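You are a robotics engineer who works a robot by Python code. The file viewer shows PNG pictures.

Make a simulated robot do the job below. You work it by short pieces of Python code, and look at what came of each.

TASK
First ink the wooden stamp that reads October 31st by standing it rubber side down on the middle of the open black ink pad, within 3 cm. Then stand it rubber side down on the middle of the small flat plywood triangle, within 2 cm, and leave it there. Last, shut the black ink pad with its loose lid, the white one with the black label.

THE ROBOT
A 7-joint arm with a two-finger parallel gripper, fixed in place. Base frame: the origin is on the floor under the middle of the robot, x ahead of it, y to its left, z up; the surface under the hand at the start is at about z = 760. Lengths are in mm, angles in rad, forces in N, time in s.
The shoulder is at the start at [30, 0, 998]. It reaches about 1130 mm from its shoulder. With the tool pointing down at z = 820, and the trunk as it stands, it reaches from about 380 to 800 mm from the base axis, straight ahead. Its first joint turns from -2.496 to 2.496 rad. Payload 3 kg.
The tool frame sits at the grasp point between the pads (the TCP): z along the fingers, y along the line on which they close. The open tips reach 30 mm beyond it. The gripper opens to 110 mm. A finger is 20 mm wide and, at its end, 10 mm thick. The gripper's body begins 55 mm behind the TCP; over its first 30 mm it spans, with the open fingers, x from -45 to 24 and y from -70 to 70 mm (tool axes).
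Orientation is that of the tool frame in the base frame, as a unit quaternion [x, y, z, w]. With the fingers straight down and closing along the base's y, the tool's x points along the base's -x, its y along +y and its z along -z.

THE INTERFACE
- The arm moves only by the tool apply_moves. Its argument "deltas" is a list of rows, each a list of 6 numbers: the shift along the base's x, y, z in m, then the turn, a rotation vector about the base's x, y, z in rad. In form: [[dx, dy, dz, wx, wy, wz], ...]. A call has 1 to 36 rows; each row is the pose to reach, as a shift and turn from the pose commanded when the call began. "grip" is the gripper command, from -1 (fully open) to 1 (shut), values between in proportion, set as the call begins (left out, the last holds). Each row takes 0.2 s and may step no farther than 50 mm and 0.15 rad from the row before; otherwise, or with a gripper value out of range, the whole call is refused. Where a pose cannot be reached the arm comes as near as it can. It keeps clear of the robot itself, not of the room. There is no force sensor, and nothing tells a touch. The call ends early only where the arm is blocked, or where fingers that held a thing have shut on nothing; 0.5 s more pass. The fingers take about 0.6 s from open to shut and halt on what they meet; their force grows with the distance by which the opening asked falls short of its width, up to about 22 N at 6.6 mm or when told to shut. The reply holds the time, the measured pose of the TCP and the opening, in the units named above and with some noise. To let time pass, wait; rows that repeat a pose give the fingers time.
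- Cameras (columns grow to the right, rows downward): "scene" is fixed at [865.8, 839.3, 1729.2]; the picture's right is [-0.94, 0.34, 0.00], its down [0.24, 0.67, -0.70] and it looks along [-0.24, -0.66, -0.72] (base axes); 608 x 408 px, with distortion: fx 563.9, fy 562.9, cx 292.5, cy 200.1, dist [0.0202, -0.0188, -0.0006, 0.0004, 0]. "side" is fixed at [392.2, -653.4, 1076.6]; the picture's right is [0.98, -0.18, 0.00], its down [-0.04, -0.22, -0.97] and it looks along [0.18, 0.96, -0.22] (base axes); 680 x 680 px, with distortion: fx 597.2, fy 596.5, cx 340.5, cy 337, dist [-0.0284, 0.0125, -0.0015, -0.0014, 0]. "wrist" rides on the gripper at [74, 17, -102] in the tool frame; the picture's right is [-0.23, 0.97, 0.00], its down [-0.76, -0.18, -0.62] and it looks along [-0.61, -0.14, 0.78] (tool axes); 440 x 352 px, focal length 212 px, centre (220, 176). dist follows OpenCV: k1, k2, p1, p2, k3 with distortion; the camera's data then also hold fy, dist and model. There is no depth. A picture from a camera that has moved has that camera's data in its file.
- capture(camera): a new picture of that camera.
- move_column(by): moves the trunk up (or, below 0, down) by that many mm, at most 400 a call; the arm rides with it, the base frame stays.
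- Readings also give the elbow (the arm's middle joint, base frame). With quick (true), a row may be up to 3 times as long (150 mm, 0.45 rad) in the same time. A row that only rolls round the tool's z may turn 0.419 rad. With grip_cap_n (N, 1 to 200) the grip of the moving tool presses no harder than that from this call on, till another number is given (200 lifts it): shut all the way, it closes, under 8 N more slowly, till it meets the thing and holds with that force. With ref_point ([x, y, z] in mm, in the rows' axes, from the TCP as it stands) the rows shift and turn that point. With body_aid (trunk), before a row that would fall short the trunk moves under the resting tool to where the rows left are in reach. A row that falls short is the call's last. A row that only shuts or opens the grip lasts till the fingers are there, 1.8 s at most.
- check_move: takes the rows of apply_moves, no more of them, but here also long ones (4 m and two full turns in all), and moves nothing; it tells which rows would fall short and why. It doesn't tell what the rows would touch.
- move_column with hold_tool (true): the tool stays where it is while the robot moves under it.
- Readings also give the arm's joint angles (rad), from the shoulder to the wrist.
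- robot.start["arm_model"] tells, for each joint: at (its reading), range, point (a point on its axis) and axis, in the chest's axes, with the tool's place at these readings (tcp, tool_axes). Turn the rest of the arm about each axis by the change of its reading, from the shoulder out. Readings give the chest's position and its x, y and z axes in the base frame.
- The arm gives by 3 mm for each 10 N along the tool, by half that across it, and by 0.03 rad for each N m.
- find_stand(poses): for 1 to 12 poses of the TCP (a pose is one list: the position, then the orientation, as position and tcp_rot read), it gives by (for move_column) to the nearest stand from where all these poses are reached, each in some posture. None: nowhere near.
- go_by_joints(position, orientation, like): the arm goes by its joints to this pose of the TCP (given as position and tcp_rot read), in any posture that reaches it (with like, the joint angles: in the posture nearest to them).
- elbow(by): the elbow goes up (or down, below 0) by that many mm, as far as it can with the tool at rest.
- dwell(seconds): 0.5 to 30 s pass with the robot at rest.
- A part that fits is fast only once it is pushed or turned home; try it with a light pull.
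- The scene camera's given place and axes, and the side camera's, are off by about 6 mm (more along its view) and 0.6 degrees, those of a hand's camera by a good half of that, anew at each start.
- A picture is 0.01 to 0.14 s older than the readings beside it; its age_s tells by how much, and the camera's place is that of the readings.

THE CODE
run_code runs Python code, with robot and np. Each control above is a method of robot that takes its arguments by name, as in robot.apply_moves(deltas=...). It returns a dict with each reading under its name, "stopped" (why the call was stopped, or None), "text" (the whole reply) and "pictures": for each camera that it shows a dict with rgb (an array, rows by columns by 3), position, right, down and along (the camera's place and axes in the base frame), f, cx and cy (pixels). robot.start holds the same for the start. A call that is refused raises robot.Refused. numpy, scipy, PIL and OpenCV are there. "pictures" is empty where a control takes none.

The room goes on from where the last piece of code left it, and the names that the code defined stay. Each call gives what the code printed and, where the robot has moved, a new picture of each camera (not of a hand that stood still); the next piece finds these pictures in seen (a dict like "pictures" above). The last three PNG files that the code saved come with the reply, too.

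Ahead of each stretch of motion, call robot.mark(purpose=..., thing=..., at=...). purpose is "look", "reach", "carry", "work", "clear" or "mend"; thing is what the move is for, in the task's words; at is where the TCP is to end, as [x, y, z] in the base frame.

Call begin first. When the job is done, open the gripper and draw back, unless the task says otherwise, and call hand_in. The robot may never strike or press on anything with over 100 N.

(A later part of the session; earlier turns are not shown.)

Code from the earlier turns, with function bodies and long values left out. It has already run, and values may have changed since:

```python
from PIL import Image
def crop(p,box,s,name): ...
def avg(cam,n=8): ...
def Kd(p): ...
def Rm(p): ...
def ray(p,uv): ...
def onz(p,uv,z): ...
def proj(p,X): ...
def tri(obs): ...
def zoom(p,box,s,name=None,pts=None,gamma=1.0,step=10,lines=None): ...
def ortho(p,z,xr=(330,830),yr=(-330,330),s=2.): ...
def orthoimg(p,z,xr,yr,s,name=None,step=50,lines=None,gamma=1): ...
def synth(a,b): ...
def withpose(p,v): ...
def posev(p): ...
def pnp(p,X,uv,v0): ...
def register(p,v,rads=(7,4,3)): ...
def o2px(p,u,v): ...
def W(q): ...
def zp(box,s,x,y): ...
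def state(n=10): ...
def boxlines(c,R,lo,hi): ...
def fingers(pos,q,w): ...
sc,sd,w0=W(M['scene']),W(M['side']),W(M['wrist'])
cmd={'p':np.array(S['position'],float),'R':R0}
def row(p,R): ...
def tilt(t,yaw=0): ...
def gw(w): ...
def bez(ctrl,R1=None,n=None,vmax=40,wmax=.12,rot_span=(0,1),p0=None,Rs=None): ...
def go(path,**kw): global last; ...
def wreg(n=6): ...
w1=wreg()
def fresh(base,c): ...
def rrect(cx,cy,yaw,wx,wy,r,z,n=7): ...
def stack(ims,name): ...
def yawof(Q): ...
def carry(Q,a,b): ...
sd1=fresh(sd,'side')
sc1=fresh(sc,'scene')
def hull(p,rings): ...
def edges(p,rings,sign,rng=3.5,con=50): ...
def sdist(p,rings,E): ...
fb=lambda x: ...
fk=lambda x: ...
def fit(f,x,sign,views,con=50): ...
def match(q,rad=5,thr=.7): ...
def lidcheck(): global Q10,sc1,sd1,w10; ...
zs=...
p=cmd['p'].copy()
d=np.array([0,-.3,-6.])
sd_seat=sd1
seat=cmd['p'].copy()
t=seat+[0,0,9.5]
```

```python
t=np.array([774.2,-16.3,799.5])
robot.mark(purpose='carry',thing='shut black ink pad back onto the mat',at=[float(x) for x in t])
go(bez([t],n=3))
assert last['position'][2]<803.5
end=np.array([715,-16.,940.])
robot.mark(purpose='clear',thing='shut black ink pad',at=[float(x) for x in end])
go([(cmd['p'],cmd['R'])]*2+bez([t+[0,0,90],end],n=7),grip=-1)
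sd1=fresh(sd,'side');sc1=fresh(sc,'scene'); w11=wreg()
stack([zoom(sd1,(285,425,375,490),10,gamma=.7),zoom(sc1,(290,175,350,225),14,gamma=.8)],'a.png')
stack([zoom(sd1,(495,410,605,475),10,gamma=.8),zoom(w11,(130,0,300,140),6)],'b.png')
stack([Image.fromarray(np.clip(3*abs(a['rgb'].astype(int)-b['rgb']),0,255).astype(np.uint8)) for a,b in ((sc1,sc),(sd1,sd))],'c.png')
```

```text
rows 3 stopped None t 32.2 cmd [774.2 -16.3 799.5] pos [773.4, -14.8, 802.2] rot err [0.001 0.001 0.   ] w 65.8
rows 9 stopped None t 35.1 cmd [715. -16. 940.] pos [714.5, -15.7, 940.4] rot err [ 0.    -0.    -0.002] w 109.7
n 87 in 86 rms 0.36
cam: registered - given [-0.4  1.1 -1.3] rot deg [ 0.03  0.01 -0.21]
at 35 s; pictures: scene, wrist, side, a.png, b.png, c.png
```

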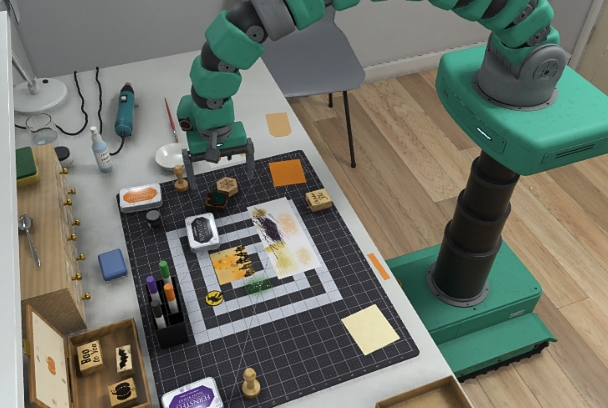

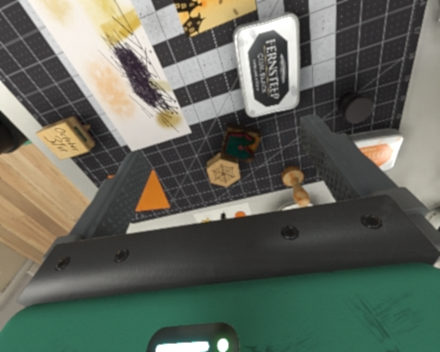

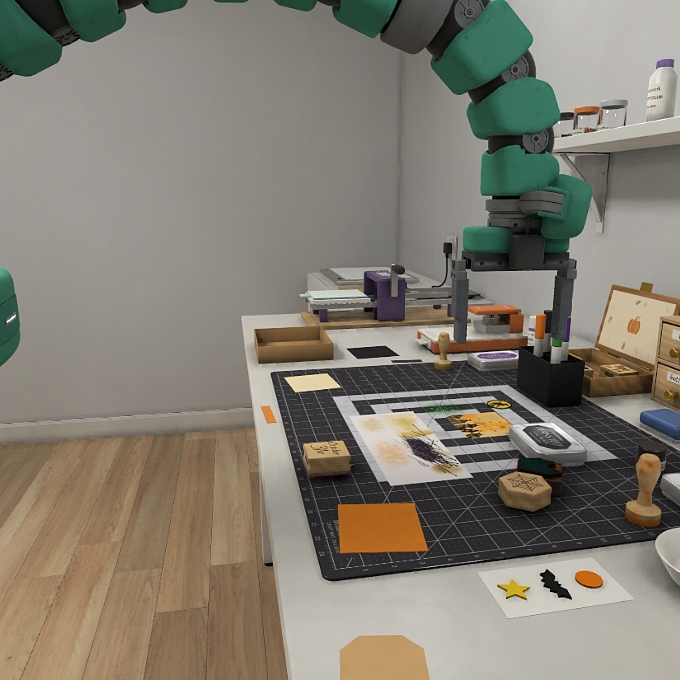

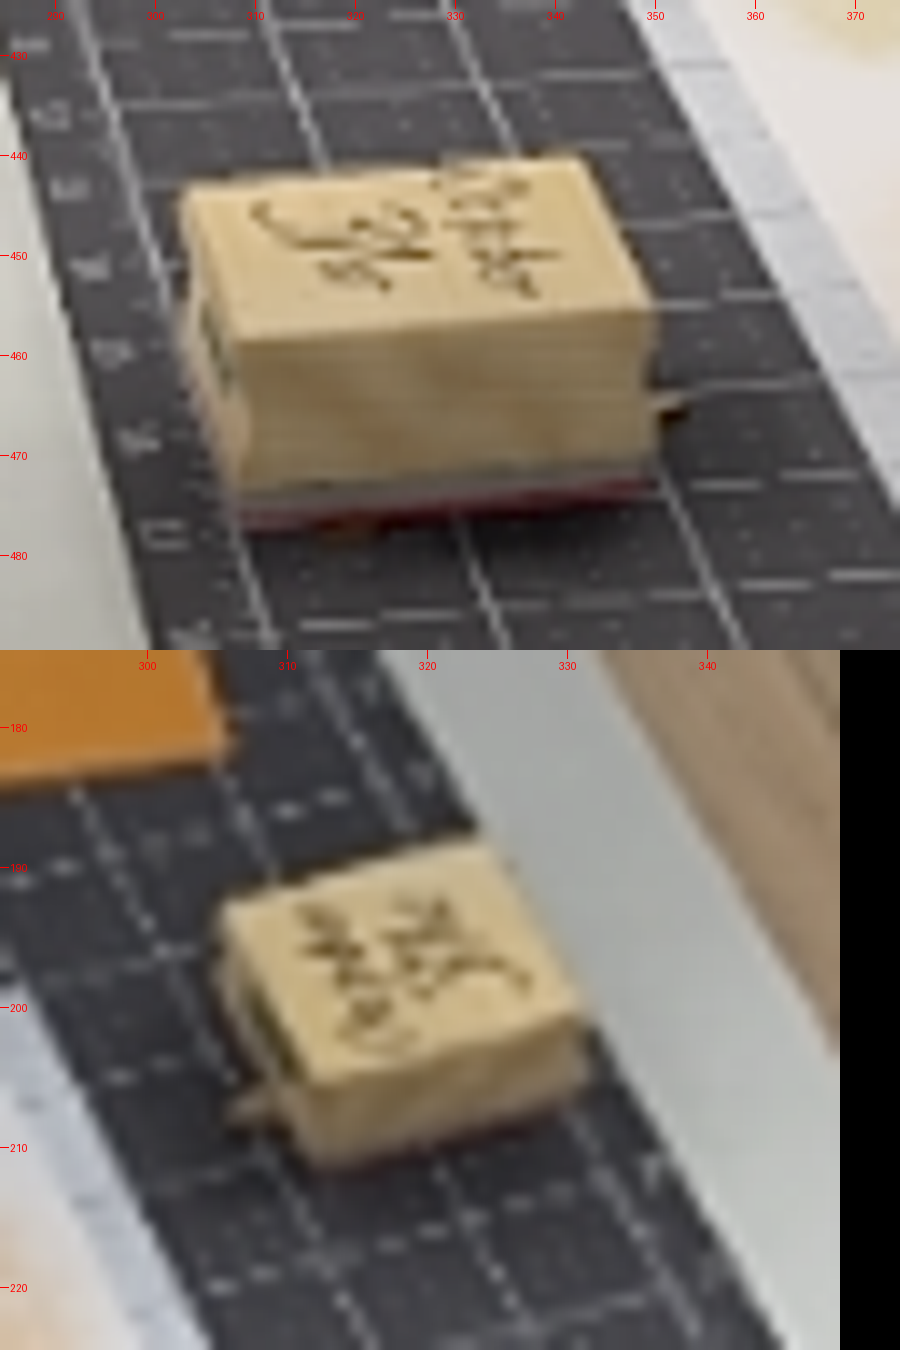

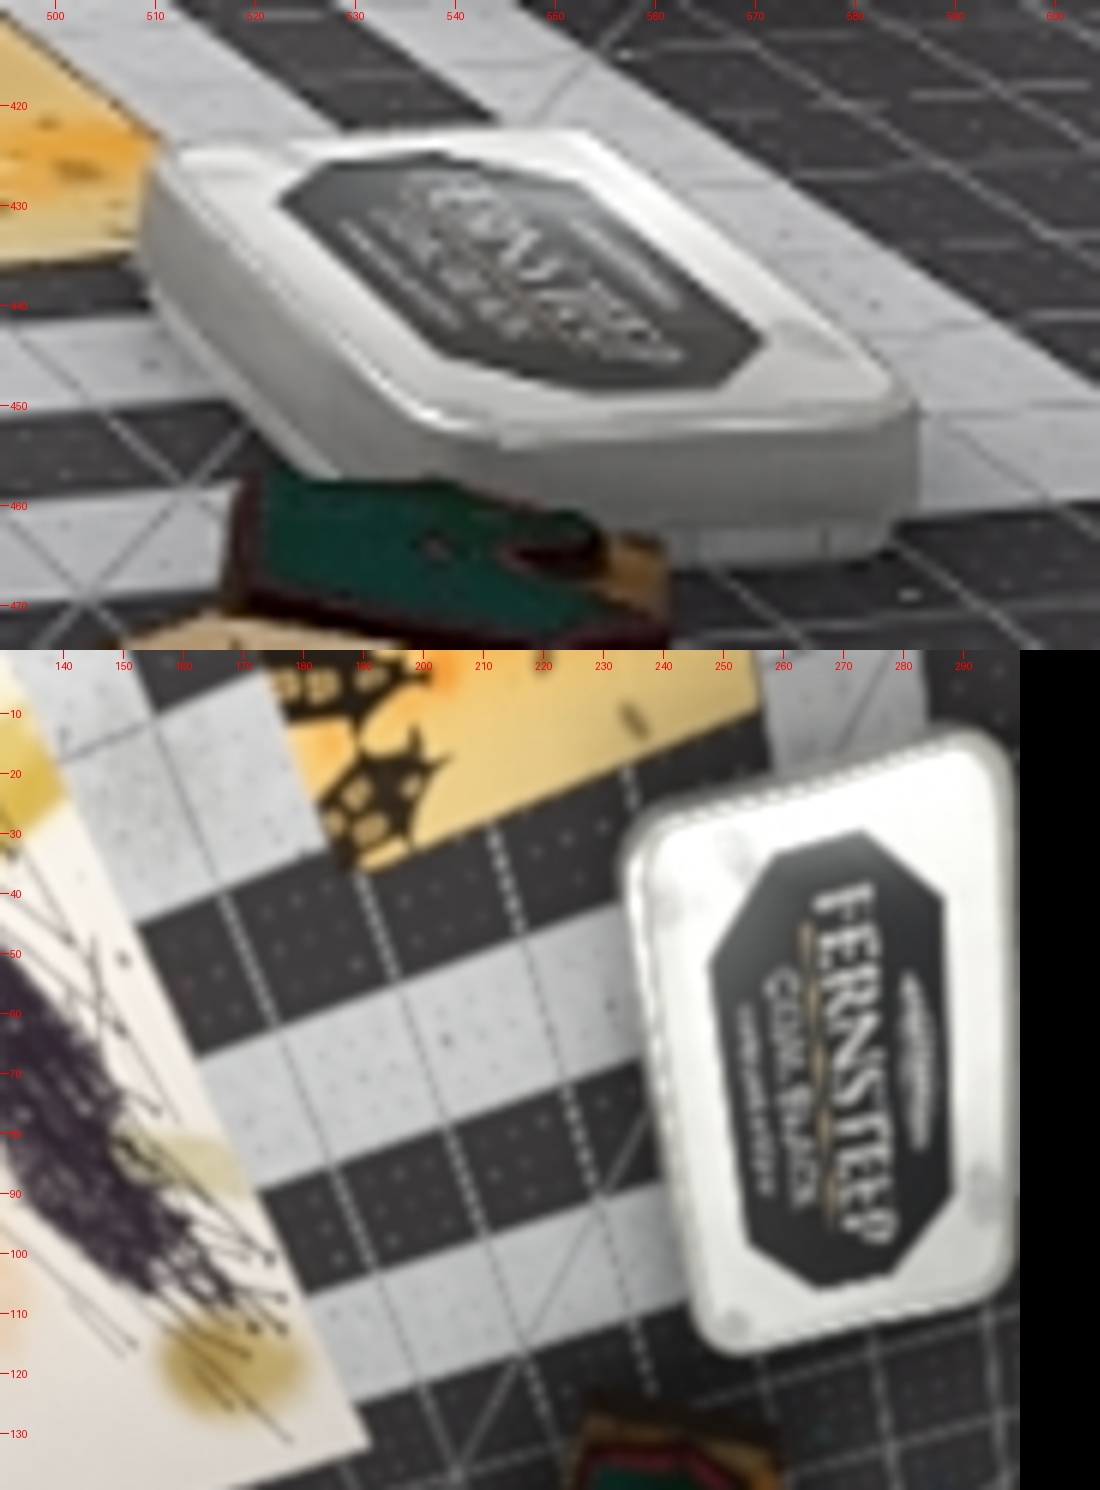

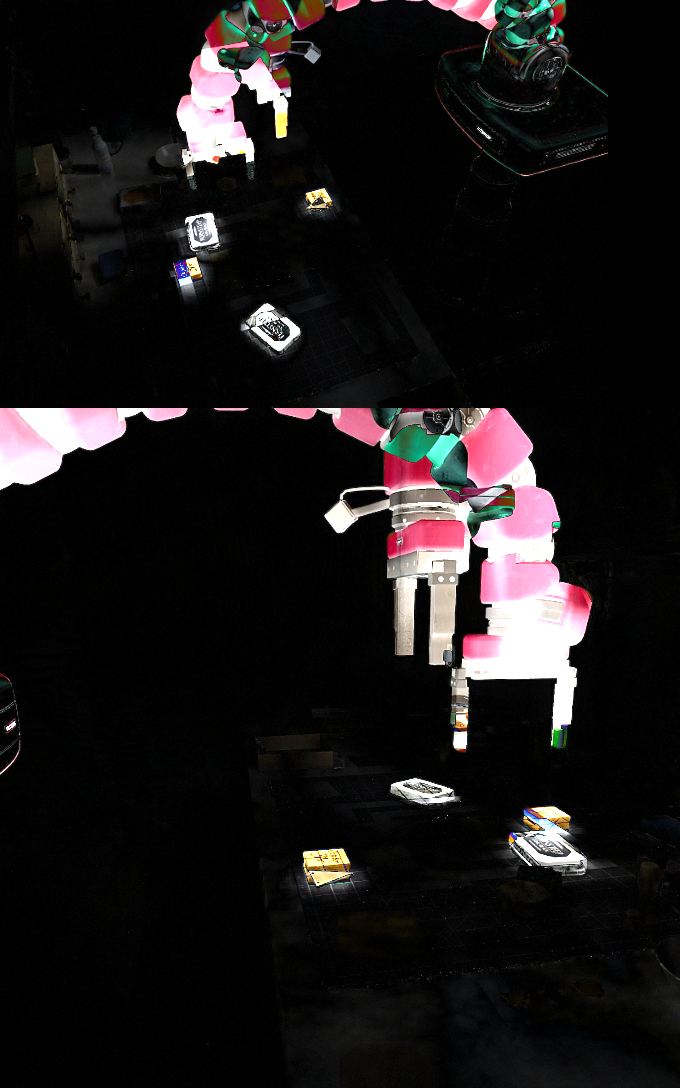

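```python
C=np.array([tri([(sd1,zp((285,425),10,*a)),(sc1,zp((290,175),14,b[0],b[1]-650))])[0] for a,b in [((182,187),(583,1005)),((580,157),(315,1083)),((655,305),(220,905)),((240,340),(485,835))]])
print(C.round(1),C.mean(0),'off triangle centroid',C.mean(0)[:2]-[492.7,-12.8])
```

```text
[[468.8   7.9 790.7]
 [517.1   8.7 790.2]
 [517.2 -35.4 790.4]
 [469.2 -35.4 790.5]] [493.07375043 -13.55809411 790.41130237] off triangle centroid [ 0.37375043 -0.75809411]
at 35 s; pictures: none, as the robot has not moved
```

Request:
hand_in()

```text
Handed in.
```

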